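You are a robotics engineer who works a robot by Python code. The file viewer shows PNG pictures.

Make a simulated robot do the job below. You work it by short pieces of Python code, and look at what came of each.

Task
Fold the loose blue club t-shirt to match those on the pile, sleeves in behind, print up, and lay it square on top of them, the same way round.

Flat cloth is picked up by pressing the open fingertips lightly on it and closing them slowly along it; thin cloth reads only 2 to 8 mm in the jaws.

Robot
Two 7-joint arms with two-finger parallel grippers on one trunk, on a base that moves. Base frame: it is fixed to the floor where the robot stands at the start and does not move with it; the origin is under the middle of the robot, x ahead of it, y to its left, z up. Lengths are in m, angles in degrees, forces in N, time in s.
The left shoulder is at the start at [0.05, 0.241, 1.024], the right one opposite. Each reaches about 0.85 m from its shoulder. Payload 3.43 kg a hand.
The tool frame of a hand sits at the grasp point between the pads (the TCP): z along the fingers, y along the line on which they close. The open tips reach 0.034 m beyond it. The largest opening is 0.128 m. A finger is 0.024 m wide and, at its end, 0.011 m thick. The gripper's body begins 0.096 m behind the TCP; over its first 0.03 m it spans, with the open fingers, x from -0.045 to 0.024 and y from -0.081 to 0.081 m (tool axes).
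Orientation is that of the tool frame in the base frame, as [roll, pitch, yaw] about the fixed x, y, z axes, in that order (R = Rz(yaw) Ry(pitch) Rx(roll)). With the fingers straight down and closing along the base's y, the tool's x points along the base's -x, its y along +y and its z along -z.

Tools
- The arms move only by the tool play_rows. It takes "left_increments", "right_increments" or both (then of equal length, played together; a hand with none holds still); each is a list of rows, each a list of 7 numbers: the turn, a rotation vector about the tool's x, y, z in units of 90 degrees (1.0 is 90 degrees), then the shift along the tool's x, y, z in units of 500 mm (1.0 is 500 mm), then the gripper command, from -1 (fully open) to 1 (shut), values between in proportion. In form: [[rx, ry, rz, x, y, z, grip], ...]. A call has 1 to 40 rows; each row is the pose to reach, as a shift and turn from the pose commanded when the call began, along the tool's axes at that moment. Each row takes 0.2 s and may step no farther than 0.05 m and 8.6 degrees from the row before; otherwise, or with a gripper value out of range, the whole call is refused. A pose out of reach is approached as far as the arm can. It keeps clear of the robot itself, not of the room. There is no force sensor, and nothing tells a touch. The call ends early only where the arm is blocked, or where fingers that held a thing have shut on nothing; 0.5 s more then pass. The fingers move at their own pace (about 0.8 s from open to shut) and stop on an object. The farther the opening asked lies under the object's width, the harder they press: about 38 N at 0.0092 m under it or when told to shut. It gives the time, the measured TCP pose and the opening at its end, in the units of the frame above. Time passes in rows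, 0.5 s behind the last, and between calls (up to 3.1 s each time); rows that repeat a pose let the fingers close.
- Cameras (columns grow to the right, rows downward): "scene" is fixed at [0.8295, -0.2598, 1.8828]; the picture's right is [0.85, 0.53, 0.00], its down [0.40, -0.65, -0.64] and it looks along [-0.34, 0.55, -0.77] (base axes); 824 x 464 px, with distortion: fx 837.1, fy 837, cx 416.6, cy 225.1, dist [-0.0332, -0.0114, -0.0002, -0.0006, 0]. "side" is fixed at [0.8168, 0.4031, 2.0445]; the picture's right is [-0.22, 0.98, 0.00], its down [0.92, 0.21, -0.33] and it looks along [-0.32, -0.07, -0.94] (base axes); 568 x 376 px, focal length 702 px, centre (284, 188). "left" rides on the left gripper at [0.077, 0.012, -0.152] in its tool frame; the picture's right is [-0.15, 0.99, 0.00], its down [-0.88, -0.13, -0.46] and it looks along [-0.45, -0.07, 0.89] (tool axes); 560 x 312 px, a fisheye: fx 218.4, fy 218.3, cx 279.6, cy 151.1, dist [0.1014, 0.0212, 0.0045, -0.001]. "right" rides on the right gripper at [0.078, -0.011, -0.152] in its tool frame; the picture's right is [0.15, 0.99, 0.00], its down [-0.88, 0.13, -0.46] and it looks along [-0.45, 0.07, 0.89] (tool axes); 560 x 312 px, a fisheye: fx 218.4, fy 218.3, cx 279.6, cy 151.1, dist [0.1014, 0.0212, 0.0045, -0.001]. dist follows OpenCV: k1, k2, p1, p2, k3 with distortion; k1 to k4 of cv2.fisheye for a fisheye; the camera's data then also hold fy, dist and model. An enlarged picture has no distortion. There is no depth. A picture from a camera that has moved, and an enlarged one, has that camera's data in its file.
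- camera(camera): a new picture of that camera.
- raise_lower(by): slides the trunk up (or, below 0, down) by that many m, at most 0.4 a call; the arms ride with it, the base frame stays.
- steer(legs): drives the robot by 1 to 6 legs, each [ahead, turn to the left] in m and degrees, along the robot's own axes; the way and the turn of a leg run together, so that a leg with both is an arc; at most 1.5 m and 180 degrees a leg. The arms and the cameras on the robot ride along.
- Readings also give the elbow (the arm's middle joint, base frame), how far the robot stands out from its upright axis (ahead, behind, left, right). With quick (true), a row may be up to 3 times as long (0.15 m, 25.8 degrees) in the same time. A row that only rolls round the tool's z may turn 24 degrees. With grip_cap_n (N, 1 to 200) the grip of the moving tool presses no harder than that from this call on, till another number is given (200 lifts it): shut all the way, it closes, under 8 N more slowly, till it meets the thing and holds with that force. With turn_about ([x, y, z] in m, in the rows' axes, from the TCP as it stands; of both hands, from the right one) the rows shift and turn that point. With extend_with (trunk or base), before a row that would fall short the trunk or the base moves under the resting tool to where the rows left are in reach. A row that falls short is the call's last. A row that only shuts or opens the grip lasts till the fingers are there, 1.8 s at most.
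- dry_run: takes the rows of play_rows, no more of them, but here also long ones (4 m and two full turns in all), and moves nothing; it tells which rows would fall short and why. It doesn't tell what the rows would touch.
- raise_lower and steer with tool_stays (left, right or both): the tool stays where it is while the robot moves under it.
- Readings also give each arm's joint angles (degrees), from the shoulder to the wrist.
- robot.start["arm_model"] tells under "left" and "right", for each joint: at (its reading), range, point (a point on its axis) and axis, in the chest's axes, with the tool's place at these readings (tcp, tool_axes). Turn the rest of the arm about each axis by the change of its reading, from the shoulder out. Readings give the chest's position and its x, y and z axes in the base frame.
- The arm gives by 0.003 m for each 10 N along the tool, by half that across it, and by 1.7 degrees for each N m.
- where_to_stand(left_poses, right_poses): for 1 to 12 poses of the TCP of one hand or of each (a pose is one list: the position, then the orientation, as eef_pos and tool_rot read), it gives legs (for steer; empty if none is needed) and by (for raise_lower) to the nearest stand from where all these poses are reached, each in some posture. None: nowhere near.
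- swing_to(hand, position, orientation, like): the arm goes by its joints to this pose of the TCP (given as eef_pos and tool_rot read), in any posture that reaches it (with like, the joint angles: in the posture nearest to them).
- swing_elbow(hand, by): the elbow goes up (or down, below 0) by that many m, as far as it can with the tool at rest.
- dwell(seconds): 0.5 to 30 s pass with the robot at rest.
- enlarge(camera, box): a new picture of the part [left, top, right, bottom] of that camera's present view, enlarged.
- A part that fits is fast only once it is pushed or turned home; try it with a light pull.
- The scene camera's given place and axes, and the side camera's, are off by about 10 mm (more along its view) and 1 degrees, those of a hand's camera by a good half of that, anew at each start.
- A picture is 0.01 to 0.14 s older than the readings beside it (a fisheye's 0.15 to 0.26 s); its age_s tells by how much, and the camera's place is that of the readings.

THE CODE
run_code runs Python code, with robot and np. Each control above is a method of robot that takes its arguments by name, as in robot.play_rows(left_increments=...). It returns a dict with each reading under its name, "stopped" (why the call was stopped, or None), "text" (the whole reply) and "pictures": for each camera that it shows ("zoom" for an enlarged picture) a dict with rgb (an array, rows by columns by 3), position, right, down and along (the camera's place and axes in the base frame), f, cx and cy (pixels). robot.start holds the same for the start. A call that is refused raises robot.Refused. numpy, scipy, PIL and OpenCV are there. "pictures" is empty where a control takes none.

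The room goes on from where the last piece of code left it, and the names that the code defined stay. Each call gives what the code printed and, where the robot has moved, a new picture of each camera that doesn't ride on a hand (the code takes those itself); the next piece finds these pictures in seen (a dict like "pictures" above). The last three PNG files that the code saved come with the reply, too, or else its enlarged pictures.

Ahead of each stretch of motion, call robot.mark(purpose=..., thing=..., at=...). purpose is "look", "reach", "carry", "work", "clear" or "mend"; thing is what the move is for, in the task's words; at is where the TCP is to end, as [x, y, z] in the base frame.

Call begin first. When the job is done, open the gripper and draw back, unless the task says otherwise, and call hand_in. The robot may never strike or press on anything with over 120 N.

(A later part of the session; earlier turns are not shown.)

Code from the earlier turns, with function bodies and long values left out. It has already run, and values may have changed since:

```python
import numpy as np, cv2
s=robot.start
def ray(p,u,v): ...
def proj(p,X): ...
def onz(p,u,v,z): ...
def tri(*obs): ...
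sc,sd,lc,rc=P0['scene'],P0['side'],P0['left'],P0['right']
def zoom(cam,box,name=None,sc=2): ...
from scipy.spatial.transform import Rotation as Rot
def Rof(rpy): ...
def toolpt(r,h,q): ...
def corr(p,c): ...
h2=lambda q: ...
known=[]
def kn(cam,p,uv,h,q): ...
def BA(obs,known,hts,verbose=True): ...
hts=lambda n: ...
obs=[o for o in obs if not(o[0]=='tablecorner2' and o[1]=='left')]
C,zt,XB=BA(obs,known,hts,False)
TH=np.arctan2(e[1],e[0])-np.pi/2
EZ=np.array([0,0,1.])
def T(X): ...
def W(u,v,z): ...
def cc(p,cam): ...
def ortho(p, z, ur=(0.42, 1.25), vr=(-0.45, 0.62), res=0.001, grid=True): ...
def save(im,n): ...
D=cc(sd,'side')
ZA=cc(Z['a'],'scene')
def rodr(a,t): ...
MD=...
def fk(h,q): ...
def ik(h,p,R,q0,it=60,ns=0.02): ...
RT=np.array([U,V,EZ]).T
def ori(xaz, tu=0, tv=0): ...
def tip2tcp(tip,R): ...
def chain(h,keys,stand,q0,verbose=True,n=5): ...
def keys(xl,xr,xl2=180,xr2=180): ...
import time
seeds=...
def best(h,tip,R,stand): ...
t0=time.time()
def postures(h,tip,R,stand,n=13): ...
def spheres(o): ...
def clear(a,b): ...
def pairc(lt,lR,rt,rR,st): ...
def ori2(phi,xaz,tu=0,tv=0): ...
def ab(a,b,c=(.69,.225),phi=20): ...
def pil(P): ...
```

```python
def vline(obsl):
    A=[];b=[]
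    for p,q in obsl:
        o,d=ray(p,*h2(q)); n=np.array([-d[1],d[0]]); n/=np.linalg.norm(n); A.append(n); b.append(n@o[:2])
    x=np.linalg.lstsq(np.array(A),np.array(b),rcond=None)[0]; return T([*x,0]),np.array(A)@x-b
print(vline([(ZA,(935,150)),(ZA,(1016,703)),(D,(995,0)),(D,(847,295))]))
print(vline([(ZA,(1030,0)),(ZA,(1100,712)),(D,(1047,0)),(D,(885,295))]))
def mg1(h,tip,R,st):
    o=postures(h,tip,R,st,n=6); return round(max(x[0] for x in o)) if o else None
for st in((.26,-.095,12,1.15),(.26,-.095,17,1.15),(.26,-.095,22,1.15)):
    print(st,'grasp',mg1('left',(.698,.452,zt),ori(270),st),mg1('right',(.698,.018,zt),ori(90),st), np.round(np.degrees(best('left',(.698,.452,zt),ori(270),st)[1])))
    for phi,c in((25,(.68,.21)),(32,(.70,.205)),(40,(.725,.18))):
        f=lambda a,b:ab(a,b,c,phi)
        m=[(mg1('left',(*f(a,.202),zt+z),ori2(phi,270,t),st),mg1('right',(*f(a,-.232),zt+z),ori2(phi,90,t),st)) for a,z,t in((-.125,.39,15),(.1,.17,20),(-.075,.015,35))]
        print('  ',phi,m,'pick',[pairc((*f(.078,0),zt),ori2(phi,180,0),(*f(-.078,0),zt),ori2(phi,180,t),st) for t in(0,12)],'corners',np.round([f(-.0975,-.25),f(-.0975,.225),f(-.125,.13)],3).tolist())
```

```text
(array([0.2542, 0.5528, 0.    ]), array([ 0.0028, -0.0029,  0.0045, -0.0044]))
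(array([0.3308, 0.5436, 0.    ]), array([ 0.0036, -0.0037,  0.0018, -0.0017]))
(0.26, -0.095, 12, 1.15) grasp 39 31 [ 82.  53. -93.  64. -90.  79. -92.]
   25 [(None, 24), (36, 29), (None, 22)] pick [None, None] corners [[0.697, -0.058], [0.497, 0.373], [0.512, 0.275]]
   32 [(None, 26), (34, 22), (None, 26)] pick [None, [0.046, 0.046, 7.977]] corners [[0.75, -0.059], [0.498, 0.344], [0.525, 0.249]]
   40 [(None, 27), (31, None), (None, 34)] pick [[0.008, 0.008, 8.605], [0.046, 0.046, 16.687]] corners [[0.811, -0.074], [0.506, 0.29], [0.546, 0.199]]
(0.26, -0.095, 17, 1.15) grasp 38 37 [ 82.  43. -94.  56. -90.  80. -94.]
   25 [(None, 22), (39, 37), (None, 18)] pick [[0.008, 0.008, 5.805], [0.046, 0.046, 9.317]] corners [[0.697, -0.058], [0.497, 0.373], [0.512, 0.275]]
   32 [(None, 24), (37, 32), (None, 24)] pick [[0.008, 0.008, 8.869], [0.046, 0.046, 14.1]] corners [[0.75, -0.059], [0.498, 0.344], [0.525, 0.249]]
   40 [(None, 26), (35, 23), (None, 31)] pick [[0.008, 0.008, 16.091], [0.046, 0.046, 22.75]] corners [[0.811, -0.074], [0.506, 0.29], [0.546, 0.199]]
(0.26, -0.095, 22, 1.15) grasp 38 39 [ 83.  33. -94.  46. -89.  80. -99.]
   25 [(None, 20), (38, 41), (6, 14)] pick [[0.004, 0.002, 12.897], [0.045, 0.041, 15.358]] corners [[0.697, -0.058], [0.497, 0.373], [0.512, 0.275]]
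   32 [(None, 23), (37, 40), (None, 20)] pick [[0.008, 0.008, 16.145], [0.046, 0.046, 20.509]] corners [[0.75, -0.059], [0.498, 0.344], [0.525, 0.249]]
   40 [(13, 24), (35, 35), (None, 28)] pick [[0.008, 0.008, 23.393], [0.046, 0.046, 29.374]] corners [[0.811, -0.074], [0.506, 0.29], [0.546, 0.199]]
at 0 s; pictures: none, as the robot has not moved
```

```python
for st in((.255,-.095,18,1.15),(.255,-.095,18,1.21)):
  for phi,c in((28,(.70,.205)),(33,(.72,.19))):
    f=lambda a,b:ab(a,b,c,phi); print(st,phi)
    for tl in((5,10,20),(15,20,30)):
        KL=[((.698,.452,zt),ori(270)),((*f(-.12,.202),zt+.385),ori2(phi,270,tl[0])),((*f(.1,.202),zt+.17),ori2(phi,270,tl[1])),((*f(-.075,.202),zt+.015),ori2(phi,270,tl[2])),((*f(.078,0),zt),ori2(phi,180,0))]
        chain('left',KL,st,best('left',(.698,.452,zt),ori(270),st)[1])
    print('pick',[pairc((*f(.078,0),zt),ori2(phi,180,0),(*f(-.078,0),zt),ori2(phi,180,t),st) for t in(0,12)])
```

```text
(0.255, -0.095, 18, 1.15) 28
left [0.698 0.452 0.794] err 0.0000 [ 82.  40. -92.  52. -90.  80. -96.] elbow [0.41 0.4  1.11] wrist [0.7  0.45 1.06]
left [0.499 0.327 1.179] err 0.0216 [ 146.   59. -103.  100.  -59.  114.  -35.] elbow [0.25 0.43 1.29] wrist [0.48 0.32 1.45]
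left [0.693 0.43  0.964] err 0.0000 [ 106.   51. -100.   77.  -87.   86.  -54.] elbow [0.35 0.43 1.2 ] wrist [0.65 0.41 1.23]
left [0.539 0.348 0.809] err 0.0000 [  74.   79.  -92.  131. -123.   70.  -21.] elbow [0.21 0.46 1.13] wrist [0.46 0.3  1.06]
left [0.769 0.242 0.794] err 0.0000 [  83.   20.  -94.   57.  -92.   81. -132.] elbow [0.48 0.32 1.11] wrist [0.77 0.24 1.06]
left [0.698 0.452 0.794] err 0.0000 [ 82.  40. -92.  52. -90.  80. -96.] elbow [0.41 0.4  1.11] wrist [0.7  0.45 1.06]
left [0.499 0.327 1.179] err 0.0105 [142.  64. -93. 109. -65. 114. -31.] elbow [0.23 0.44 1.27] wrist [0.44 0.29 1.44]
left [0.693 0.43  0.964] err 0.0000 [103.  58. -96.  91. -97.  80. -47.] elbow [0.32 0.44 1.19] wrist [0.61 0.39 1.22]
left [0.539 0.348 0.809] err 0.0000 [  65.   82.  -91.  138. -142.   67.  -12.] elbow [0.19 0.46 1.12] wrist [0.42 0.28 1.04]
left [0.769 0.242 0.794] err 0.0000 [  83.   20.  -94.   57.  -93.   81. -132.] elbow [0.48 0.32 1.11] wrist [0.77 0.24 1.06]
pick [[0.007, 0.006, 9.243], [0.046, 0.046, 13.777]]
(0.255, -0.095, 18, 1.15) 33
left [0.698 0.452 0.794] err 0.0000 [ 82.  40. -92.  52. -90.  80. -96.] elbow [0.41 0.4  1.11] wrist [0.7  0.45 1.06]
left [0.509 0.294 1.179] err 0.0064 [ 143.   55. -100.  101.  -57.  114.  -25.] elbow [0.26 0.42 1.3 ] wrist [0.49 0.28 1.45]
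left [0.694 0.414 0.964] err 0.0000 [ 106.   50. -101.   79.  -87.   86.  -46.] elbow [0.36 0.43 1.21] wrist [0.65 0.39 1.23]
left [0.547 0.319 0.809] err 0.0000 [  77.   72.  -95.  132. -125.   76.   -9.] elbow [0.24 0.46 1.12] wrist [0.47 0.27 1.06]
left [0.785 0.232 0.794] err 0.0000 [  83.   15.  -95.   50.  -91.   81. -130.] elbow [0.5  0.3  1.11] wrist [0.79 0.23 1.06]
left [0.698 0.452 0.794] err 0.0000 [ 82.  40. -92.  52. -90.  80. -96.] elbow [0.41 0.4  1.11] wrist [0.7  0.45 1.06]
left [0.509 0.294 1.179] err 0.0000 [142.  59. -92. 111. -63. 113. -20.] elbow [0.25 0.43 1.29] wrist [0.45 0.26 1.44]
left [0.694 0.414 0.964] err 0.0000 [105.  56. -98.  93. -97.  81. -38.] elbow [0.33 0.44 1.19] wrist [0.62 0.36 1.22]
left [0.547 0.319 0.809] err 0.0000 [  69.   73.  -95.  139. -144.   77.   -0.] elbow [0.23 0.46 1.11] wrist [0.43 0.25 1.04]
left [0.785 0.232 0.794] err 0.0000 [  83.   15.  -94.   50.  -91.   81. -130.] elbow [0.5  0.3  1.11] wrist [0.79 0.23 1.06]
pick [[0.008, 0.008, 13.766], [0.046, 0.046, 19.653]]
(0.255, -0.095, 18, 1.21) 28
left [0.698 0.452 0.794] err 0.0000 [ 75.  37. -90.  46. -93.  75. -99.] elbow [0.41 0.39 1.14] wrist [0.7  0.45 1.06]
left [0.499 0.327 1.179] err 0.0000 [132.  66. -93. 110. -65. 114. -31.] elbow [0.25 0.44 1.31] wrist [0.48 0.32 1.45]
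left [0.693 0.43  0.964] err 0.0000 [ 97.  52. -98.  79. -91.  81. -53.] elbow [0.35 0.43 1.23] wrist [0.65 0.41 1.23]
left [0.539 0.348 0.809] err 0.0000 [  63.   75.  -92.  126. -133.   64.  -18.] elbow [0.22 0.46 1.16] wrist [0.46 0.3  1.06]
left [0.769 0.242 0.794] err 0.0000 [  77.   17.  -94.   51.  -95.   76. -135.] elbow [0.49 0.31 1.14] wrist [0.77 0.24 1.06]
left [0.698 0.452 0.794] err 0.0000 [ 75.  37. -90.  46. -93.  75. -99.] elbow [0.41 0.39 1.14] wrist [0.7  0.45 1.06]
left [0.499 0.327 1.179] err 0.0000 [129.  70. -85. 119. -70. 112. -28.] elbow [0.23 0.45 1.29] wrist [0.44 0.29 1.44]
left [0.693 0.43  0.964] err 0.0000 [  94.   59.  -94.   92. -102.   75.  -45.] elbow [0.32 0.45 1.22] wrist [0.61 0.39 1.22]
left [0.539 0.348 0.809] err 0.0000 [  53.   78.  -89.  131. -153.   62.   -7.] elbow [0.2  0.45 1.16] wrist [0.42 0.28 1.04]
left [0.769 0.242 0.794] err 0.0000 [  76.   17.  -93.   51.  -96.   76. -135.] elbow [0.49 0.31 1.14] wrist [0.77 0.24 1.06]
pick [[0.008, 0.003, 7.729], [0.046, 0.044, 13.273]]
(0.255, -0.095, 18, 1.21) 33
left [0.698 0.452 0.794] err 0.0000 [ 75.  37. -90.  46. -93.  75. -99.] elbow [0.41 0.39 1.14] wrist [0.7  0.45 1.06]
left [0.509 0.294 1.179] err 0.0000 [132.  61. -94. 111. -62. 111. -21.] elbow [0.27 0.44 1.32] wrist [0.49 0.28 1.45]
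left [0.694 0.414 0.964] err 0.0000 [ 98.  51. -99.  81. -92.  81. -44.] elbow [0.36 0.43 1.24] wrist [0.65 0.39 1.23]
left [0.547 0.319 0.809] err 0.0000 [  65.   69.  -95.  127. -135.   70.   -6.] elbow [0.25 0.45 1.15] wrist [0.47 0.27 1.06]
left [0.785 0.232 0.794] err 0.0000 [  77.   12.  -94.   43.  -94.   76. -133.] elbow [0.5  0.28 1.14] wrist [0.79 0.23 1.06]
left [0.698 0.452 0.794] err 0.0000 [ 75.  37. -90.  46. -93.  75. -99.] elbow [0.41 0.39 1.14] wrist [0.7  0.45 1.06]
left [0.509 0.294 1.179] err 0.0000 [131.  64. -88. 121. -68. 110. -16.] elbow [0.25 0.44 1.31] wrist [0.45 0.26 1.44]
left [0.694 0.414 0.964] err 0.0000 [  96.   57.  -96.   95. -103.   76.  -35.] elbow [0.33 0.44 1.23] wrist [0.62 0.36 1.22]
left [0.547 0.319 0.809] err 0.0000 [  57.   70.  -94.  133. -155.   72.    3.] elbow [0.24 0.45 1.14] wrist [0.43 0.25 1.04]
left [0.785 0.232 0.794] err 0.0000 [  77.   12.  -94.   43.  -94.   76. -133.] elbow [0.5  0.28 1.14] wrist [0.79 0.23 1.06]
pick [[0.008, 0.007, 12.258], [0.046, 0.046, 18.811]]
at 0 s; pictures: none, as the robot has not moved
```

```python
robot.mark(purpose='reach',thing='loose blue t-shirt',at=list(map(float,W(.698,.452,zt+.034))))
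r=robot.raise_lower(by=0.17); print(r['text'])
r=robot.steer(legs=[[0.24,0],[0.038,44.6]]); print(r['text'])
def status(r):
    x,y,hd=r['robot x, y, heading']; print('t',r['time'],'stopped',r['stopped'],'base',T([x,y,0])[:2],round(hd-np.degrees(TH),1),'chest z',r['chest position'][2])
    for h in('left','right'):
        print(h,'tip',T(toolpt(r,h,[0,0,.034])),'gap',r[h+'_finger_gap'],'q',r[h+'_joint angles'],'elbow',T(r[h+'_elbow']))
status(r)
```

```text
time: 2.6
left_eef_pos: [0.2557, 0.2718, 1.2621]
left_tool_rot: [180.0, 0.0, -179.9]
left_finger_gap: 0.1279
left_joint angles: [6.7, 132.1, 37.8, 113.4, -31.7, 103.6, -136.2]
left_elbow: [0.04, 0.463, 1.411]
right_eef_pos: [0.3684, 0.0553, 1.241]
right_tool_rot: [179.9, 0.0, 180.0]
right_finger_gap: 0.1279
right_joint angles: [139.0, -0.4, -100.5, 71.4, -40.4, 97.0, -109.7]
right_elbow: [0.256, -0.219, 1.425]
trunk travel left (down, up): [-0.365, 0.036]
robot x, y, heading: [0.0003, -0.002, 0.2]
stands out: [0.41, 0.28, 0.54, 0.29]
chest position: [0.0002, 0.0, 1.1937]
chest axes: [[1.0, 0.0, -0.0001], [0.0, 1.0, 0.0], [0.0001, 0.0, 1.0]]
time: 6.6
left_eef_pos: [0.2632, 0.3871, 1.2627]
left_tool_rot: [180.0, 0.0, -134.6]
left_finger_gap: 0.1279
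left_joint angles: [6.7, 132.1, 37.8, 113.3, -31.7, 103.7, -136.3]
left_elbow: [-0.024, 0.368, 1.411]
right_eef_pos: [0.4964, 0.315, 1.2424]
right_tool_rot: [179.9, 0.0, -134.6]
right_finger_gap: 0.1279
right_joint angles: [139.1, -0.6, -100.4, 71.1, -40.4, 97.2, -109.8]
right_elbow: [0.612, 0.043, 1.425]
trunk travel left (down, up): [-0.365, 0.036]
robot x, y, heading: [0.2788, 0.011, 45.5]
stands out: [0.41, 0.28, 0.54, 0.29]
chest position: [0.2775, 0.0141, 1.1937]
chest axes: [[0.7023, 0.7118, -0.0001], [-0.7118, 0.7023, 0.0002], [0.0002, -0.0001, 1.0]]
t 6.6 stopped None base [ 0.2577 -0.1071] 20.7 chest z 1.1937
left tip [0.4014 0.2408 1.2287] gap 0.1279 q [6.7, 132.1, 37.8, 113.3, -31.7, 103.7, -136.3] elbow [0.1327 0.3441 1.411 ]
right tip [0.5828 0.0775 1.2084] gap 0.1279 q [139.1, -0.6, -100.4, 71.1, -40.4, 97.2, -109.8] elbow [ 0.5735 -0.2179  1.425 ]
at 7 s; pictures: scene, side
```

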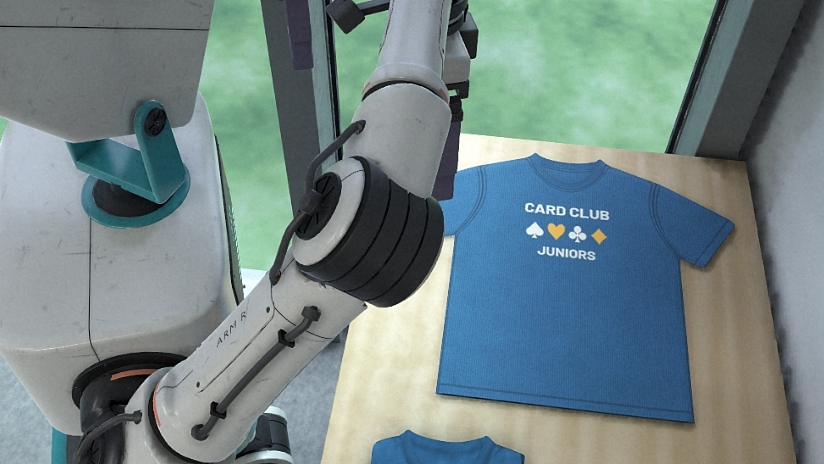

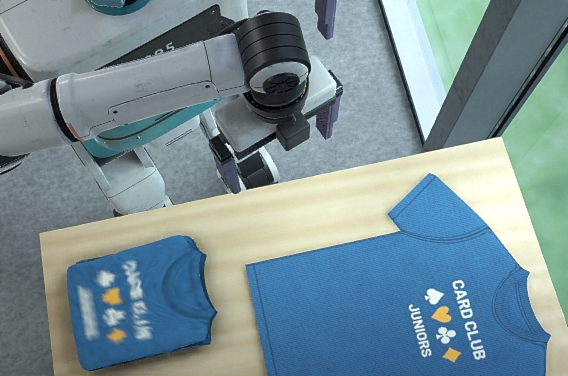

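```python
from scipy.interpolate import PchipInterpolator, CubicSpline
cmd={}
def sync(r,hands=('left','right')):
    for h in hands:
        g=cmd[h][2] if h in cmd else -1.
        cmd[h]=(np.array(r[h+'_eef_pos']),Rof(r[h+'_tool_rot']),g)
sync(r); last=r
G=lambda w: float(np.clip(1-2*w/.128,-1,1))
def rows_of(h,poses):
    p0,R0,_=cmd[h]
    return [[*map(float,Rot.from_matrix(R0.T@R).as_rotvec()/(np.pi/2)),*map(float,R0.T@(p-p0)/.5),float(g)] for p,R,g in poses]
def path(h,wps,n,ts=None,ease=True):
    # wps: list of (tip in table axes, R, grip); starts at the commanded pose
    p0,R0,g0=cmd[h]; tips=[T(p0+.034*R0[:,2])]+[np.array(w[0],float) for w in wps]
    Rs=[R0]+[w[1] for w in wps]; gs=[g0]+[w[2] for w in wps]
    if ts is None:
        d=np.r_[0,np.cumsum([max(np.linalg.norm(a-b),1e-4) for a,b in zip(tips[1:],tips[:-1])])]; ts=d/d[-1]
    else: ts=np.r_[0,ts]
    t=np.arange(1,n+1)/n
    if ease:
        k=min(.25,3/n); vmax=1/(1-k); t=np.where(t<k,vmax*t*t/(2*k),np.where(t>1-k,1-vmax*(1-t)**2/(2*k),vmax*(t-k/2)))
    rv=np.array([Rot.from_matrix(R@R0.T).as_rotvec() for R in Rs])
    Y=PchipInterpolator(ts,np.c_[tips,rv,gs])(np.clip(t,0,1)); out=[]
    for y in Y:
        R=Rot.from_rotvec(y[3:6]).as_matrix()@R0; out.append((tip2tcp(y[:3],R),R,float(np.clip(y[6],-1,1))))
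    return out
def play(L=None,R=None,dry=False,**kw):
    global last
    a={}
    if L: a['left_increments']=rows_of('left',L)
    if R: a['right_increments']=rows_of('right',R)
    if dry: 
        r=robot.dry_run(**a); print(r['text']); return r
    r=robot.play_rows(**a,**kw); last=r
    if L: cmd['left']=L[-1]
    if R: cmd['right']=R[-1]
    status(r)
    for h,Q in(('left',L),('right',R)):
        if Q: print(h,'meas-cmd mm',1000*T(np.array(r[h+'_eef_pos'])-Q[-1][0]),'rot',np.round(np.degrees(Rot.from_matrix(Rof(r[h+'_tool_rot'])@Q[-1][1].T).as_rotvec()),1))
    if r['stopped']: print(r['text'])
    return r
L=path('left',[((.698,.452,zt+.05),ori(270),G(.055))],20)
R=path('right',[((.698,.018,zt+.05),ori(90),G(.055))],20)
play(L,R,dry=True)
H1={h:robot.camera(camera=h)['pictures'][h] for h in('left','right')}
save(np.vstack([cv2.resize(H1[h]['rgb'],None,fx=2,fy=2,interpolation=cv2.INTER_CUBIC) for h in H1]),'h.png')
```

```text
left hand would fall short: row 17, 18, 19, 20 (row 17: joint 1, 2 at its end (1 is at the shoulder); short by 0.012 m and 1.0 degrees; another posture of the arm reaches the last pose; with extend_with the robot looks for a place from which the rows are in reach)
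at 7 s; pictures: scene, side, h.png
```

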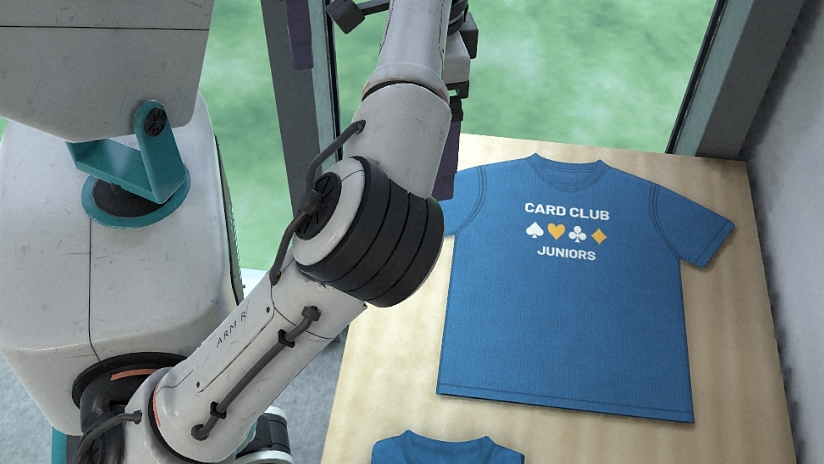

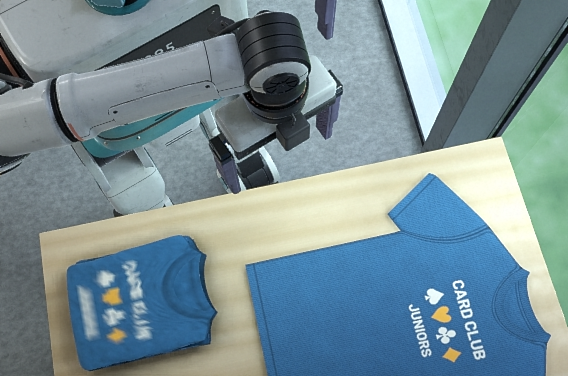

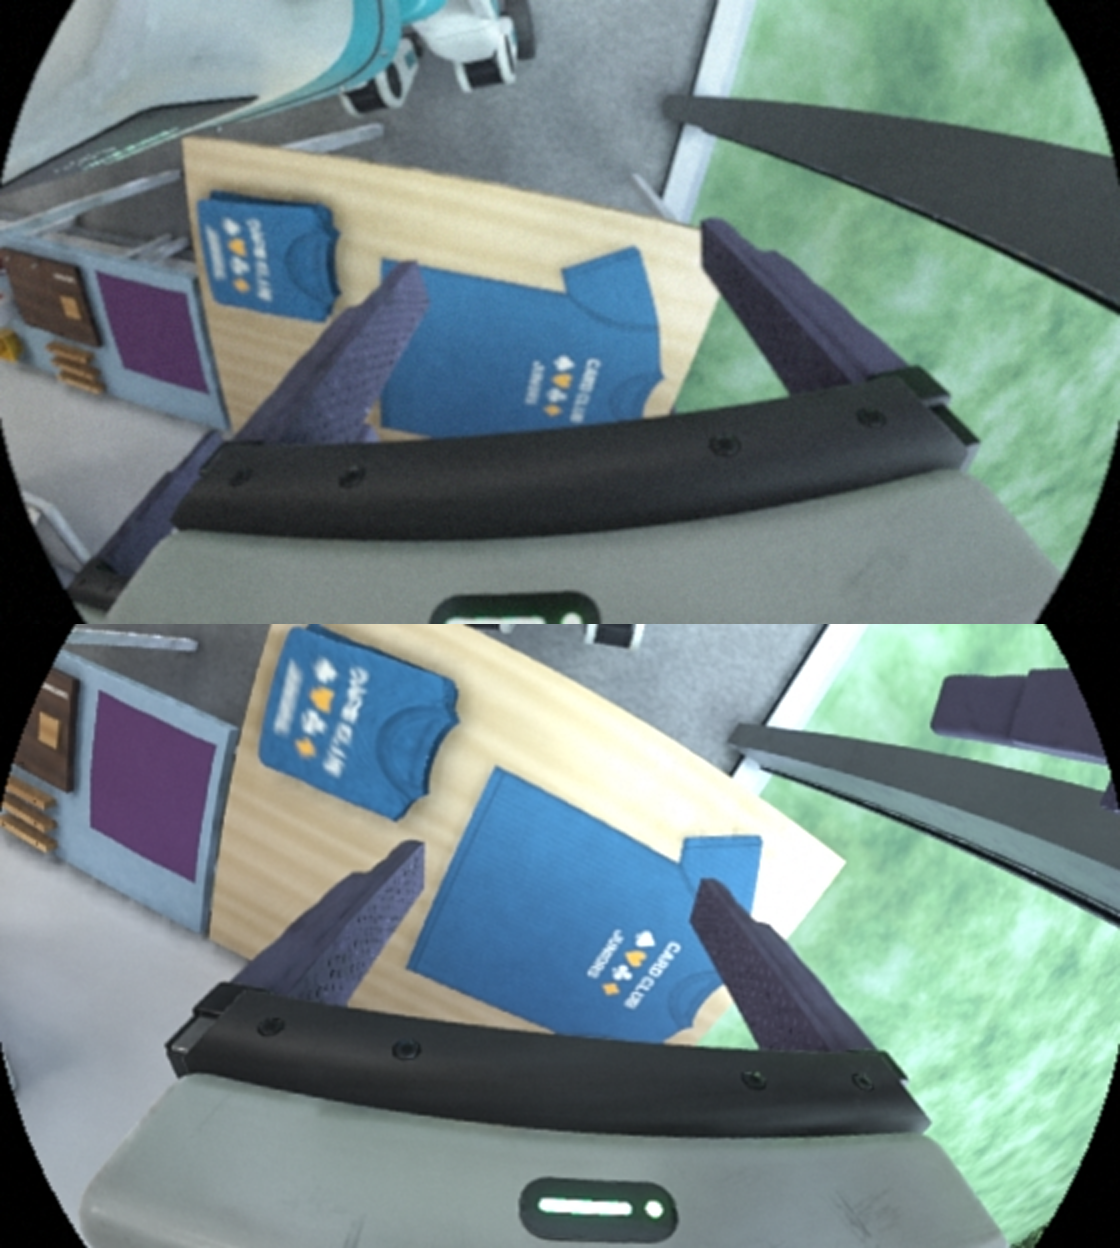

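```python
def stand_of(r):
    c=T(r['chest position']); ax=np.array(r['chest axes'])[0]; return (c[0],c[1],np.degrees(np.arctan2(ax[1],ax[0])-TH),c[2])
st=stand_of(last); print(st)
Rc=RT@rodr([0,0,1],np.radians(st[2])); pc=W(st[0],st[1],st[3])
q0=np.radians(last['left_joint angles'])
for tip in((.698,.452,zt+.10),(.66,.40,zt+.2)):
  ps=postures('left',tip,ori(270),st); ps.sort(key=lambda o:o[1][0])
  for o in ps[len(ps)//2::4]:
    print(tip,np.round(np.degrees(o[1])),round(o[0]))
    out=[]
    for t in np.linspace(0,1,21):
        x,Rx,P,A=fk('left',q0+(o[1]-q0)*t); Pw=P@Rc.T+pc; X=T(Rc@x+pc)
        a=T(last['left_eef_pos']); b=T(o[3]); dl=np.linalg.norm(np.cross(X-a,b-a))/np.linalg.norm(b-a)
        out.append((pil(Pw),X[1],T(Pw[5])[1],X[2],dl,X[0]))
    out=np.array(out); print('   pillar %.3f  max v tcp %.2f wrist %.2f  min z %.2f  off line %.2f'%(out[:,0].min(),out[:,1].max(),out[:,2].max(),out[:,3].min(),out[:,4].max()))
print(out[::2])
```

```text
(np.float64(0.2577776079676358), np.float64(-0.10371000352176199), np.float64(20.56008223332298), np.float64(1.1937))
(0.698, 0.452, np.float64(0.8936150636145131)) [  82.   36.  -78.   49. -100.   91.  -99.] 24
   pillar 0.000  max v tcp 0.50 wrist 0.60  min z 0.92  off line 0.17
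(0.698, 0.452, np.float64(0.8936150636145131)) [  92.   36. -103.   49.  -81.   82.  -99.] 33
   pillar 0.000  max v tcp 0.47 wrist 0.59  min z 0.91  off line 0.14
(0.698, 0.452, np.float64(0.8936150636145131)) [ 104.   30. -136.   49.  -54.   71. -103.] 11
   pillar 0.006  max v tcp 0.45 wrist 0.58  min z 0.89  off line 0.11
(0.66, 0.4, np.float64(0.9936150636145131)) [ 104.   45. -100.   72.  -81.   93.  -84.] 22
   pillar 0.030  max v tcp 0.43 wrist 0.54  min z 1.02  off line 0.13
(0.66, 0.4, np.float64(0.9936150636145131)) [ 121.   38. -133.   72.  -60.   78.  -89.] 14
   pillar 0.034  max v tcp 0.40 wrist 0.53  min z 1.01  off line 0.10
[[0.2296 0.2408 0.2408 1.2624 0.0002 0.4014]
 [0.1923 0.2964 0.3383 1.2609 0.0492 0.4042]
 [0.1207 0.3444 0.4233 1.2403 0.0857 0.4108]
 [0.0582 0.3767 0.4869 1.2039 0.1015 0.4297]
 [0.0339 0.388  0.5234 1.1595 0.0927 0.4636]
 [0.0419 0.3786 0.5315 1.115  0.0638 0.5079]
 [0.0656 0.3554 0.5149 1.075  0.0368 0.5537]
 [0.086  0.3316 0.4822 1.0409 0.0518 0.5932]
 [0.1051 0.3236 0.4454 1.0151 0.0705 0.6232]
 [0.1261 0.345  0.4157 1.0056 0.0579 0.6451]
 [0.1598 0.4    0.4    1.0276 0.     0.66  ]]
at 7 s; pictures: none, as the robot has not moved
```

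```python
def pil2(P,tcp):
    o=[pil(P)]
    u,v,z=T(tcp); o.append(np.hypot(max(.255-u,u-.33,0),max(.545-v,0)))
    return min(o)
qR=np.radians(last['right_joint angles']); x,Rx,P,A=fk('right',qR); oR=(0,qR,P@Rc.T+pc,Rc@x+pc,Rc@Rx)
res_=[]
for tip,xaz in(((.47,.28,1.08),240),((.50,.30,1.05),245),((.48,.27,1.0),245),((.50,.28,.97),250),((.53,.32,1.02),245),((.45,.27,1.05),240)):
  ps=postures('left',tip,ori(xaz),st); ps.sort(key=lambda o:o[1][0])
  for o in ps[::3]:
    out=[]
    for t in np.linspace(0,1,31):
        q=q0+(o[1]-q0)*t; x,Rx,P,A=fk('left',q); Pw=P@Rc.T+pc; X=T(Rc@x+pc)
        a=T(last['left_eef_pos']); b=T(o[3]); dl=np.linalg.norm(np.cross(X-a,b-a))/np.linalg.norm(b-a)
        out.append((pil2(Pw,Rc@x+pc),X[2]-b[2],dl,clear((0,q,Pw,Rc@x+pc,Rc@Rx),oR),np.degrees(np.arccos(-Rx[2,2]))))
    out=np.array(out); print(tip,np.round(np.degrees(o[1])),round(o[0]),'pillar %.3f sink %.2f off %.2f other %.2f tilt %.0f'%(out[:,0].min(),out[:,1].min(),out[:,2].max(),out[:,3].min(),out[:,4].max()))
```

```text
(0.47, 0.28, 1.08) [108.  67. -78. 123. -67. 110. -80.] 5 pillar 0.098 sink -0.00 off 0.10 other 0.08 tilt 20
(0.47, 0.28, 1.08) [123.  68. -95. 123. -65. 104. -82.] 11 pillar 0.104 sink 0.00 off 0.10 other 0.08 tilt 23
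(0.47, 0.28, 1.08) [ 144.   65. -119.  123.  -61.   96.  -87.] 19 pillar 0.113 sink -0.00 off 0.09 other 0.08 tilt 29
(0.47, 0.28, 1.08) [ 163.   57. -143.  123.  -55.   86.  -93.] 4 pillar 0.115 sink -0.00 off 0.08 other 0.08 tilt 37
(0.5, 0.3, 1.05) [ 96.  65. -72. 118. -76. 110. -80.] 5 pillar 0.095 sink -0.00 off 0.11 other 0.08 tilt 18
(0.5, 0.3, 1.05) [117.  66. -97. 118. -71. 101. -82.] 14 pillar 0.100 sink -0.00 off 0.10 other 0.08 tilt 23
(0.5, 0.3, 1.05) [ 131.   65. -113.  118.  -68.   95.  -84.] 20 pillar 0.105 sink -0.00 off 0.10 other 0.08 tilt 27
(0.5, 0.3, 1.05) [ 151.   58. -137.  118.  -62.   85.  -89.] 10 pillar 0.108 sink -0.00 off 0.08 other 0.08 tilt 35
(0.48, 0.27, 1.0) [ 73.  64. -53. 129. -83. 111. -72.] 4 pillar 0.096 sink -0.00 off 0.11 other 0.08 tilt 11
(0.48, 0.27, 1.0) [ 94.  68. -78. 129. -79. 101. -74.] 14 pillar 0.095 sink -0.00 off 0.10 other 0.08 tilt 16
(0.48, 0.27, 1.0) [109.  68. -94. 129. -76.  96. -75.] 15 pillar 0.097 sink 0.00 off 0.10 other 0.08 tilt 19
(0.48, 0.27, 1.0) [ 130.   66. -119.  129.  -73.   87.  -77.] 15 pillar 0.105 sink -0.00 off 0.09 other 0.08 tilt 26
(0.48, 0.27, 1.0) [ 150.   58. -142.  129.  -66.   76.  -82.] 5 pillar 0.107 sink -0.00 off 0.08 other 0.08 tilt 34
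(0.5, 0.28, 0.97) [ 67.  63. -54. 125. -90. 109. -71.] 6 pillar 0.098 sink -0.00 off 0.11 other 0.08 tilt 11
(0.5, 0.28, 0.97) [ 88.  67. -79. 125. -85.  99. -72.] 16 pillar 0.094 sink -0.00 off 0.11 other 0.08 tilt 15
(0.5, 0.28, 0.97) [103.  67. -95. 125. -82.  93. -72.] 19 pillar 0.095 sink 0.00 off 0.11 other 0.08 tilt 19
(0.5, 0.28, 0.97) [ 124.   64. -120.  125.  -77.   83.  -74.] 19 pillar 0.100 sink -0.00 off 0.10 other 0.08 tilt 26
(0.5, 0.28, 0.97) [ 143.   56. -143.  125.  -70.   71.  -78.] 4 pillar 0.102 sink -0.00 off 0.08 other 0.08 tilt 34
(0.53, 0.32, 1.02) [ 84.  62. -64. 113. -85. 110. -85.] 5 pillar 0.095 sink -0.00 off 0.12 other 0.08 tilt 16
(0.53, 0.32, 1.02) [104.  64. -89. 113. -79. 100. -86.] 15 pillar 0.095 sink -0.00 off 0.11 other 0.08 tilt 22
(0.53, 0.32, 1.02) [ 118.   64. -106.  113.  -75.   94.  -88.] 21 pillar 0.098 sink -0.00 off 0.10 other 0.08 tilt 26
(0.53, 0.32, 1.02) [ 138.   58. -130.  113.  -68.   84.  -91.] 17 pillar 0.101 sink -0.00 off 0.09 other 0.08 tilt 33
(0.45, 0.27, 1.05) [ 95.  70. -67. 130. -70. 110. -76.] 5 pillar 0.096 sink -0.00 off 0.09 other 0.08 tilt 15
(0.45, 0.27, 1.05) [118.  71. -92. 130. -67. 102. -79.] 13 pillar 0.105 sink 0.00 off 0.09 other 0.08 tilt 20
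(0.45, 0.27, 1.05) [ 132.   71. -109.  130.  -66.   98.  -81.] 14 pillar 0.113 sink -0.00 off 0.09 other 0.08 tilt 24
(0.45, 0.27, 1.05) [ 154.   66. -133.  130.  -62.   89.  -86.] 14 pillar 0.121 sink -0.00 off 0.08 other 0.08 tilt 30
at 7 s; pictures: none, as the robot has not moved
```

```python
def rpy(R): return [float(x) for x in Rot.from_matrix(R).as_euler('xyz',degrees=True)]
robot.mark(purpose='reach',thing='shoulder of the loose t-shirt',at=list(map(float,W(.698,.452,zt+.034))))
Rg=ori(245)
r=robot.swing_to(hand='left',position=list(map(float,tip2tcp((.50,.30,1.05),Rg))),orientation=rpy(Rg),like=[131,65,-113,118,-68,95,-84])
status(r); sync(r); last=r
L=path('left',[((.698,.452,zt+.05),ori(270),G(.055))],16)
R=path('right',[((.698,.018,zt+.05),ori(90),G(.055))],16)
print(np.degrees(Rot.from_matrix(R[8][1]@R[7][1].T).magnitude()))
play(L,R,dry=True)
```

```text
t 11.2 stopped None base [ 0.2577 -0.107 ] 20.7 chest z 1.1928
left tip [0.5    0.3002 1.05  ] gap 0.1279 q [127.2, 65.3, -108.1, 118.4, -69.3, 97.0, -83.8] elbow [0.2368 0.4381 1.277 ]
right tip [0.5827 0.0778 1.2084] gap 0.1279 q [138.9, -0.6, -100.1, 70.9, -40.6, 97.5, -109.7] elbow [ 0.5744 -0.2183  1.424 ]
8.505784778210822
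every row is in reach
at 11 s; pictures: scene, side
```

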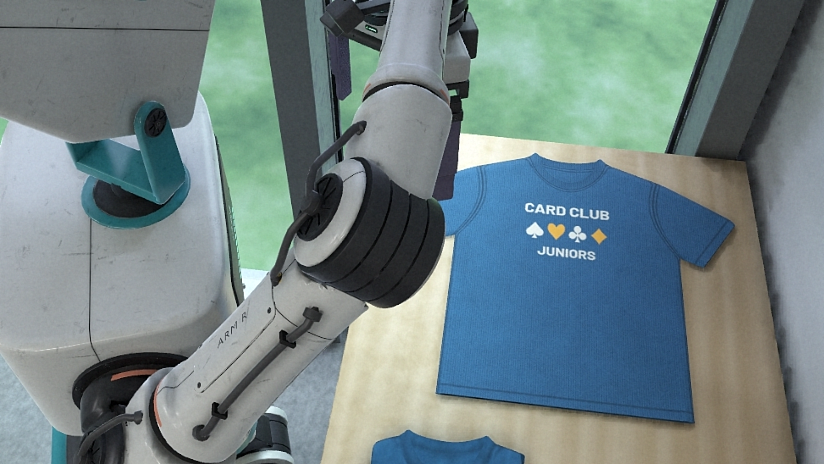

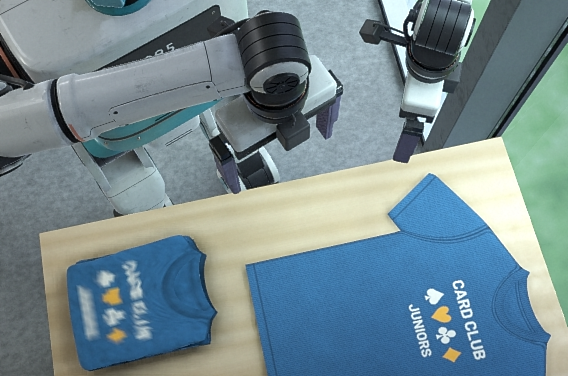

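```python
H2={'left':robot.camera(camera='left')['pictures']['left']}
robot.mark(purpose='reach',thing='shoulder and hem of the loose t-shirt',at=list(map(float,W(.698,.452,zt+.034))))
L=path('left',[((.698,.452,zt+.05),ori(270),G(.055))],17)
R=path('right',[((.698,.018,zt+.05),ori(90),G(.055))],17)
r=play(L,R)
def hands(name='h.png'):
    H={h:robot.camera(camera=h)['pictures'][h] for h in('left','right')}
    save(np.vstack([cv2.resize(H[h]['rgb'],None,fx=2,fy=2,interpolation=cv2.INTER_CUBIC) for h in H]),name); return H
H3=hands()
```

```text
t 15.1 stopped None base [ 0.2577 -0.107 ] 20.7 chest z 1.1936
left tip [0.6975 0.4517 0.8432] gap 0.0551 q [91.1, 33.9, -113.7, 46.9, -73.2, 73.8, -99.9] elbow [0.4144 0.3813 1.191 ]
right tip [0.698  0.0181 0.843 ] gap 0.0559 q [108.1, 7.7, -129.3, 89.9, -67.8, 55.5, -0.6] elbow [ 0.6773 -0.2318  1.278 ]
left meas-cmd mm [-0.5467 -0.392  -0.4151] rot [ 0.1 -0.   0.2]
right meas-cmd mm [ 0.0482  0.2104 -0.6151] rot [-0.2  0.  -0.1]
at 15 s; pictures: scene, side, h.png
```

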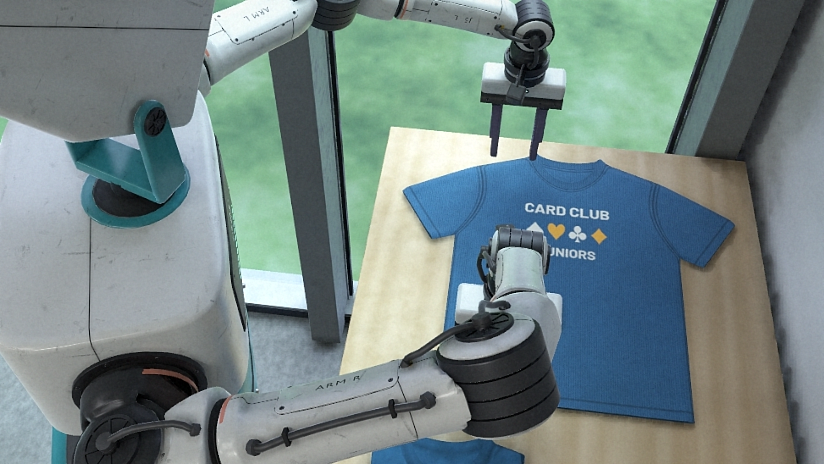

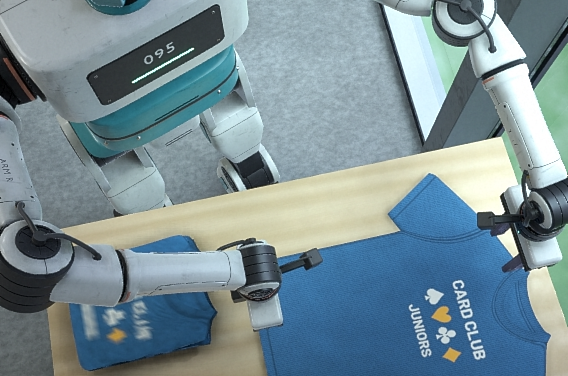

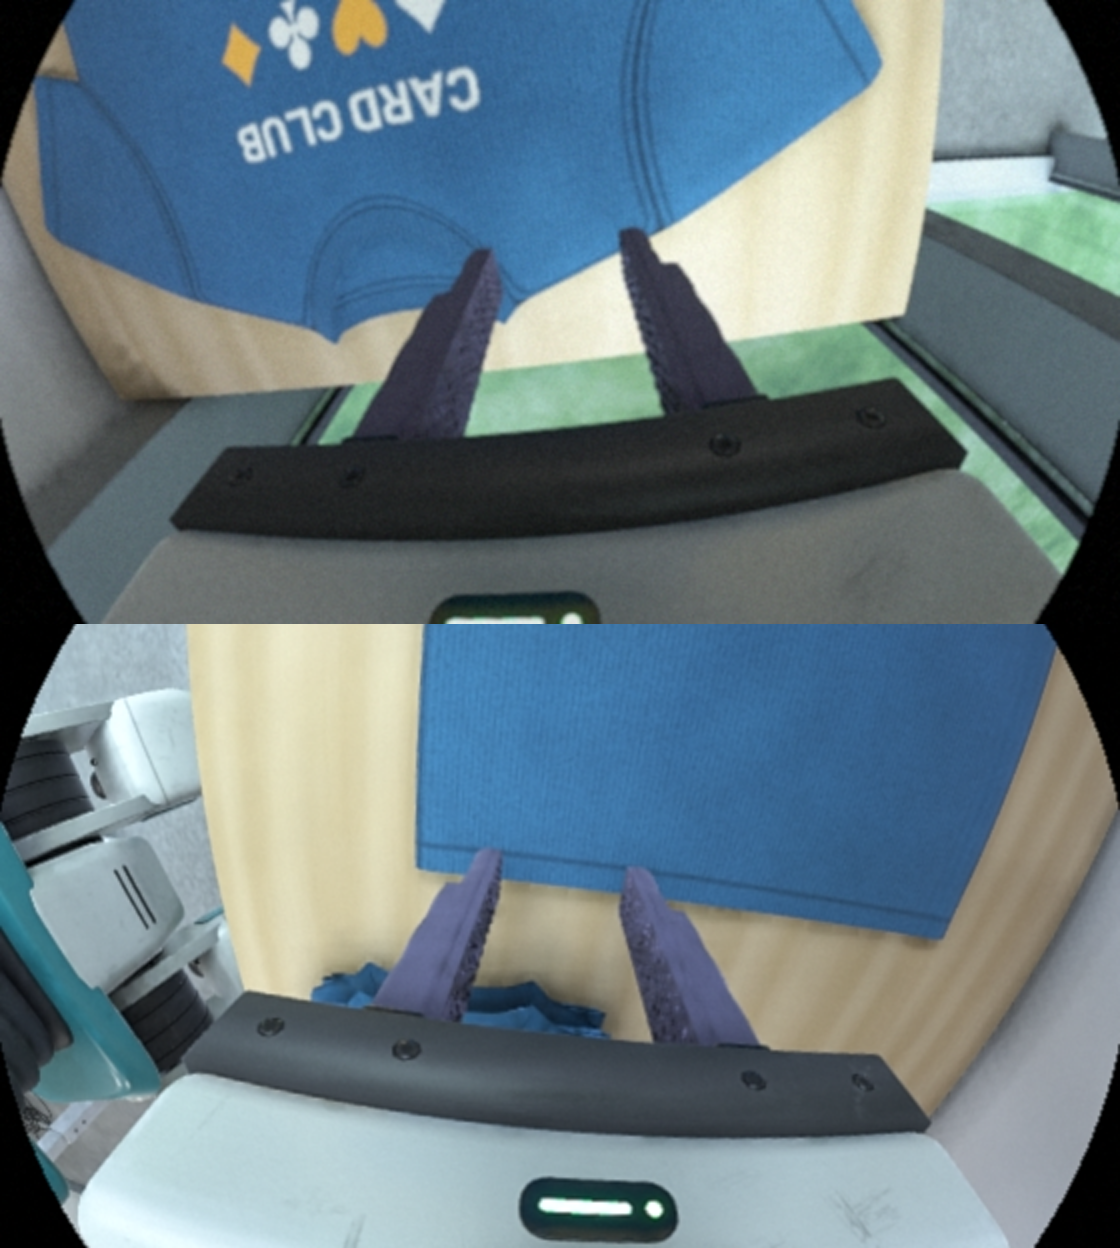

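```python
obs2=list(obs); known2=list(known)
def ad(cam,p,d):
    for n,q in d.items(): obs2.append((n,cam,p,h2(q),0.8))
ad('left',H3['left'],{'collarL':(505,324),'collarR':(335,343),'tablecorner':(905,316),'diamond':(241,55),'tablefar':(120,400),'armpitR':(78,81)})
ad('right',H3['right'],{'hemL':(416,244),'hemR':(943,315)})
ad('left',H1['left'],{'hemL':(382,259),'sleeveBot':(562,268),'armpit':(568,294),'tablecorner2':(183,138),'diamond':(552,411),'collarL':(663,377)})
ad('right',H1['right'],{'hemL':(497,143),'hemR':(408,344),'tablecorner':(846,237),'diamond':(611,364),'heart':(634,334),'sleeveBot':(685,213)})
ad('scene',sc,{'hemR':(1389,847),'armpitR':(1360,519),'tablefar':(1491,323)})
for h,rr,p,q,y in(('left',last,H3['left'],(490,249),-.0276),('left',last,H3['left'],(620,231),.0276),('right',last,H3['right'],(502,225),-.028),('right',last,H3['right'],(627,243),.028),
    ('left',s,lc,(416,260),-.064),('left',s,lc,(701,220),.064),('right',s,rc,(425,218),-.064),('right',s,rc,(701,255),.064)):
    known2.append((h,p,h2(q),toolpt(rr,h,[.012,y,.034])))
C2,zt2,XB2=BA(obs2,known2,hts)
for n,X in XB2.items(): print(n,T(X))
for cam,p,uv,X in known2: print(cam,np.round(np.array(uv)-proj(corr(p,C2[cam]),X)[0],1),end='; ')
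zl=zoom('scene',[460,120,580,190],'z.png',1)
for y in(-.0276,.0276): print(proj(corr(zl,C2['scene']),toolpt(last,'left',[.012,y,.034])))
```

```text
cost 31.01666443707446 zt 0.7959611735793342 0.0018107880124771736
scene [0.0028 0.0022 0.0197] [ 0.4325 -0.5585  0.5754]
side [-0.0034  0.     -0.012 ] [ 0.1176  0.3818 -0.2891]
left [0.001  0.0012 0.0065] [-0.1666  0.4104  0.2071]
right [-0.0009  0.003   0.0026] [ 0.3199  0.1518 -0.4064]
armpit [0.4337 0.5249 0.8002] [('scene', [0.1, 0.0]), ('side', [0.4, -0.1]), ('right', [-0.9, -0.1]), ('left', [-0.5, -0.6])]
armpitR [0.7662 0.6796 0.799 ] [('left', [-0.3, -0.3]), ('scene', [-0.0, -1.1])]
collarL [0.4606 0.7648 0.7999] [('scene', [-0.3, 0.1]), ('side', [0.2, 0.1]), ('left', [-0.4, 0.5]), ('right', [-0.1, 0.7]), ('left', [0.1, -0.2]), ('left', [1.7, 0.6])]
collarR [0.5663 0.8135 0.7997] [('scene', [0.0, 0.2]), ('side', [-0.1, -0.3]), ('left', [1.1, -0.0]), ('right', [0.0, -0.3]), ('left', [-0.5, 0.3])]
diamond [0.6363 0.6494 0.8003] [('scene', [-0.0, 0.5]), ('side', [0.1, 0.0]), ('left', [-0.1, -0.1]), ('left', [0.9, -0.4]), ('right', [0.6, 0.3])]
heart [0.5718 0.6204 0.8002] [('scene', [-0.0, 0.1]), ('side', [0.1, 0.2]), ('right', [0.9, -0.6])]
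hemL [0.5591 0.2598 0.8001] [('scene', [0.0, -0.2]), ('side', [-0.1, 0.3]), ('left', [-0.8, 0.4]), ('right', [-0.6, 0.4]), ('right', [0.0, -0.5]), ('left', [0.1, -0.3]), ('right', [-0.1, -0.9])]
hemR [0.8884 0.4131 0.7999] [('right', [-0.4, -0.0]), ('right', [-0.8, 0.2]), ('scene', [0.1, -0.4])]
sleeveBot [0.4072 0.4968 0.8   ] [('scene', [-0.1, 0.1]), ('side', [-0.2, -0.0]), ('right', [-0.9, -0.2]), ('left', [0.4, 1.0]), ('right', [0.4, 0.4])]
sleeveTop [0.3093 0.5633 0.7998] [('scene', [0.3, -1.4]), ('side', [-0.4, 0.2]), ('left', [-1.4, -0.5]), ('right', [0.0, -0.4])]
tablecorner [0.2035 0.685  0.7961] [('scene', [-0.1, 0.0]), ('side', [0.1, -0.3]), ('left', [-0.5, 0.2]), ('right', [1.0, 0.1]), ('left', [-0.5, -0.5]), ('right', [0.3, 0.4])]
tablecorner2 [ 0.5828 -0.1307  0.7957] [('side', [0.1, -0.1]), ('right', [-0.2, 2.9]), ('left', [-0.2, -0.3])]
tablefar [0.7889 0.9552 0.7963] [('left', [0.5, 0.0]), ('scene', [0.2, 0.3])]
armpit [0.614  0.2943 0.8002]
armpitR [0.9807 0.2951 0.799 ]
collarL [0.7391 0.5008 0.7999]
collarR [0.8555 0.5006 0.7997]
diamond [0.8501 0.3223 0.8003]
heart [0.7794 0.3231 0.8002]
hemL [0.6165 0.001  0.8001]
hemR [0.9797 0.002  0.7999]
sleeveBot [0.5782 0.2799 0.8   ]
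sleeveTop [0.5172 0.3813 0.7998]
tablecorner [0.4723 0.5363 0.7961]
tablecorner2 [ 0.4741 -0.3633  0.7957]
tablefar [1.117  0.5358 0.7963]
scene [ 0.  -3.2]; scene [-1.5  3.1]; scene [1.1 0.5]; scene [ 2.  -2.4]; scene [-1.   1.6]; scene [ 1.1 -3. ]; scene [-0.6 -1.4]; scene [-1.2  1.1]; scene [ 1.  -0.4]; side [1.4 1.2]; side [-0.9  0.8]; side [1.2 0.6]; side [-0.4  0.1]; side [-0.  -0.5]; side [-1.  -0.9]; side [ 0.8 -0.2]; side [ 0.  -0.7]; left [-3.3 -0.4]; left [-0.5 -0.7]; right [-1.  -1.6]; right [ 0.1 -0.8]; left [-1.  -1.1]; left [ 0.2 -1.3]; right [0.3 0.2]; right [0.2 0.5]; [[468.2598 259.7196]]
[[255.9699 239.4298]]
at 15 s; pictures: z.png
```

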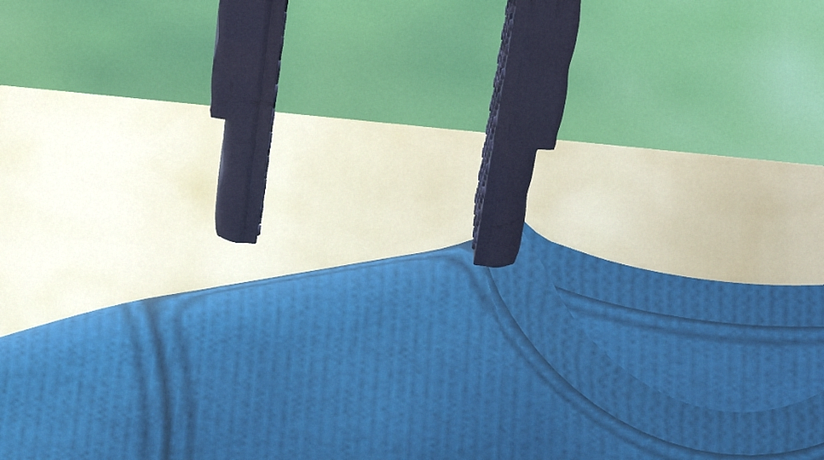

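```python
C=C2; zt=zt2
L=path('left',[((.699,.451,zt-.0005),ori(270),G(.055))],7)
R=path('right',[((.699,.019,zt-.0005),ori(90),G(.055))],7)
r=play(L,R)
zl=zoom('scene',[460,130,580,200],'z.png',1)
```

```text
t 17.1 stopped None base [ 0.2577 -0.107 ] 20.7 chest z 1.1944
left tip [0.6985 0.4508 0.8017] gap 0.0551 q [85.5, 31.0, -113.2, 41.3, -72.8, 70.3, -102.3] elbow [0.425  0.3708 1.165 ]
right tip [0.6993 0.0186 0.8022] gap 0.0523 q [101.1, 7.2, -128.8, 86.5, -73.8, 54.7, 0.9] elbow [ 0.6843 -0.2262  1.242 ]
left meas-cmd mm [-0.6675 -0.3496  6.2388] rot [ 0.3 -0.1  0.2]
right meas-cmd mm [ 0.1942 -0.2179  6.7388] rot [-0.2 -0.3 -0.1]
at 17 s; pictures: scene, side, z.png
```

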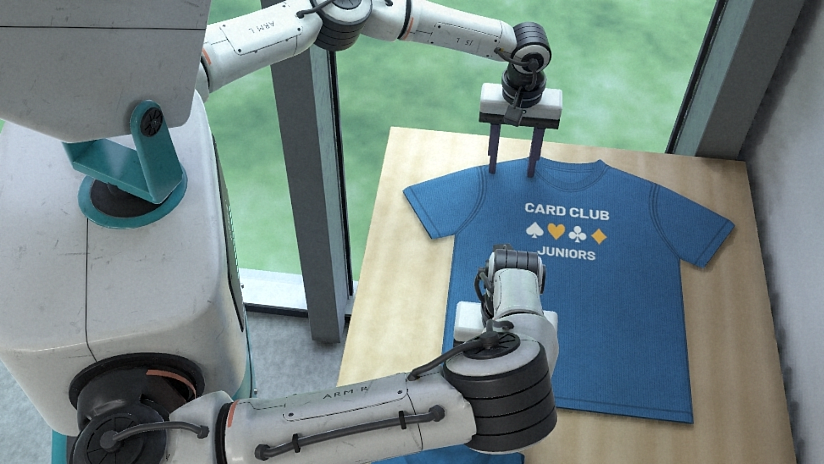

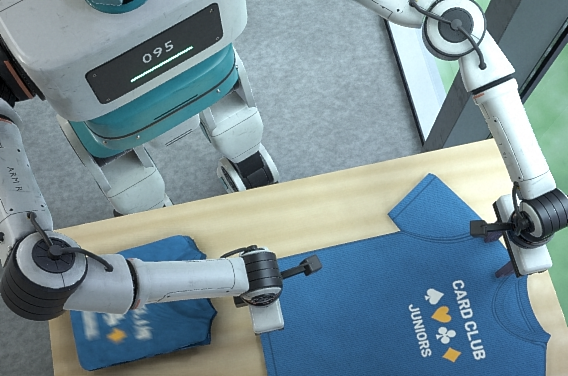

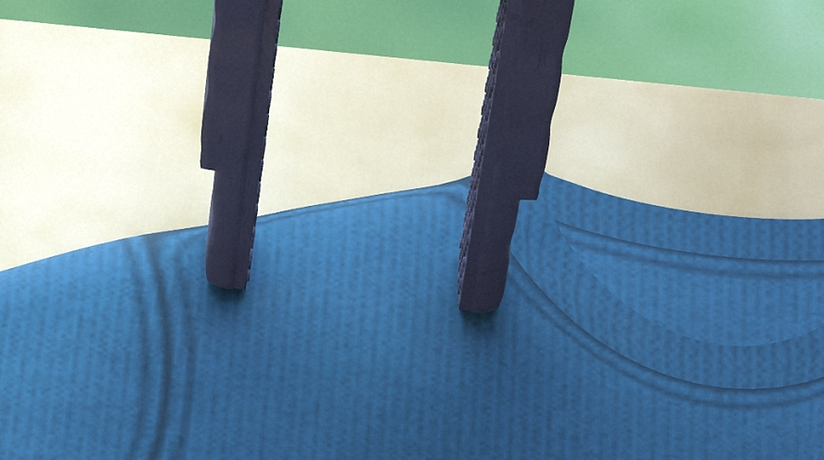

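```python
robot.mark(purpose='work',thing='pinch the loose t-shirt at shoulder and hem',at=list(map(float,W(.699,.451,.802+.034))))
def pinch(h,dz,w0,n=11,hold=3):
    p,R,g=cmd[h]; p=p+EZ*dz
    return [(p,R,G(w)) for w in np.linspace(w0,0,n+1)[:]]+[(p,R,1.)]*hold
r=play(pinch('left',.0035,.055),pinch('right',.0037,.055))
zl=zoom('scene',[460,130,580,200],'z.png',1); H=hands()
```

```text
t 32.0 stopped None base [ 0.2577 -0.107 ] 20.7 chest z 1.1943
left tip [0.6989 0.4507 0.802 ] gap 0.0065 q [85.5, 31.1, -112.9, 41.2, -72.7, 70.6, -102.9] elbow [0.425  0.3708 1.165 ]
right tip [0.6991 0.0193 0.8026] gap 0.0065 q [101.3, 7.6, -128.8, 87.2, -74.2, 54.1, 1.2] elbow [ 0.6843 -0.2284  1.243 ]
left meas-cmd mm [-0.2273 -0.1125  3.0388] rot [-0.2 -0.3 -0.1]
right meas-cmd mm [-0.0429  0.2223  3.4388] rot [ 0.3 -0.1 -0. ]
at 32 s; pictures: scene, side, z.png, h.png
```

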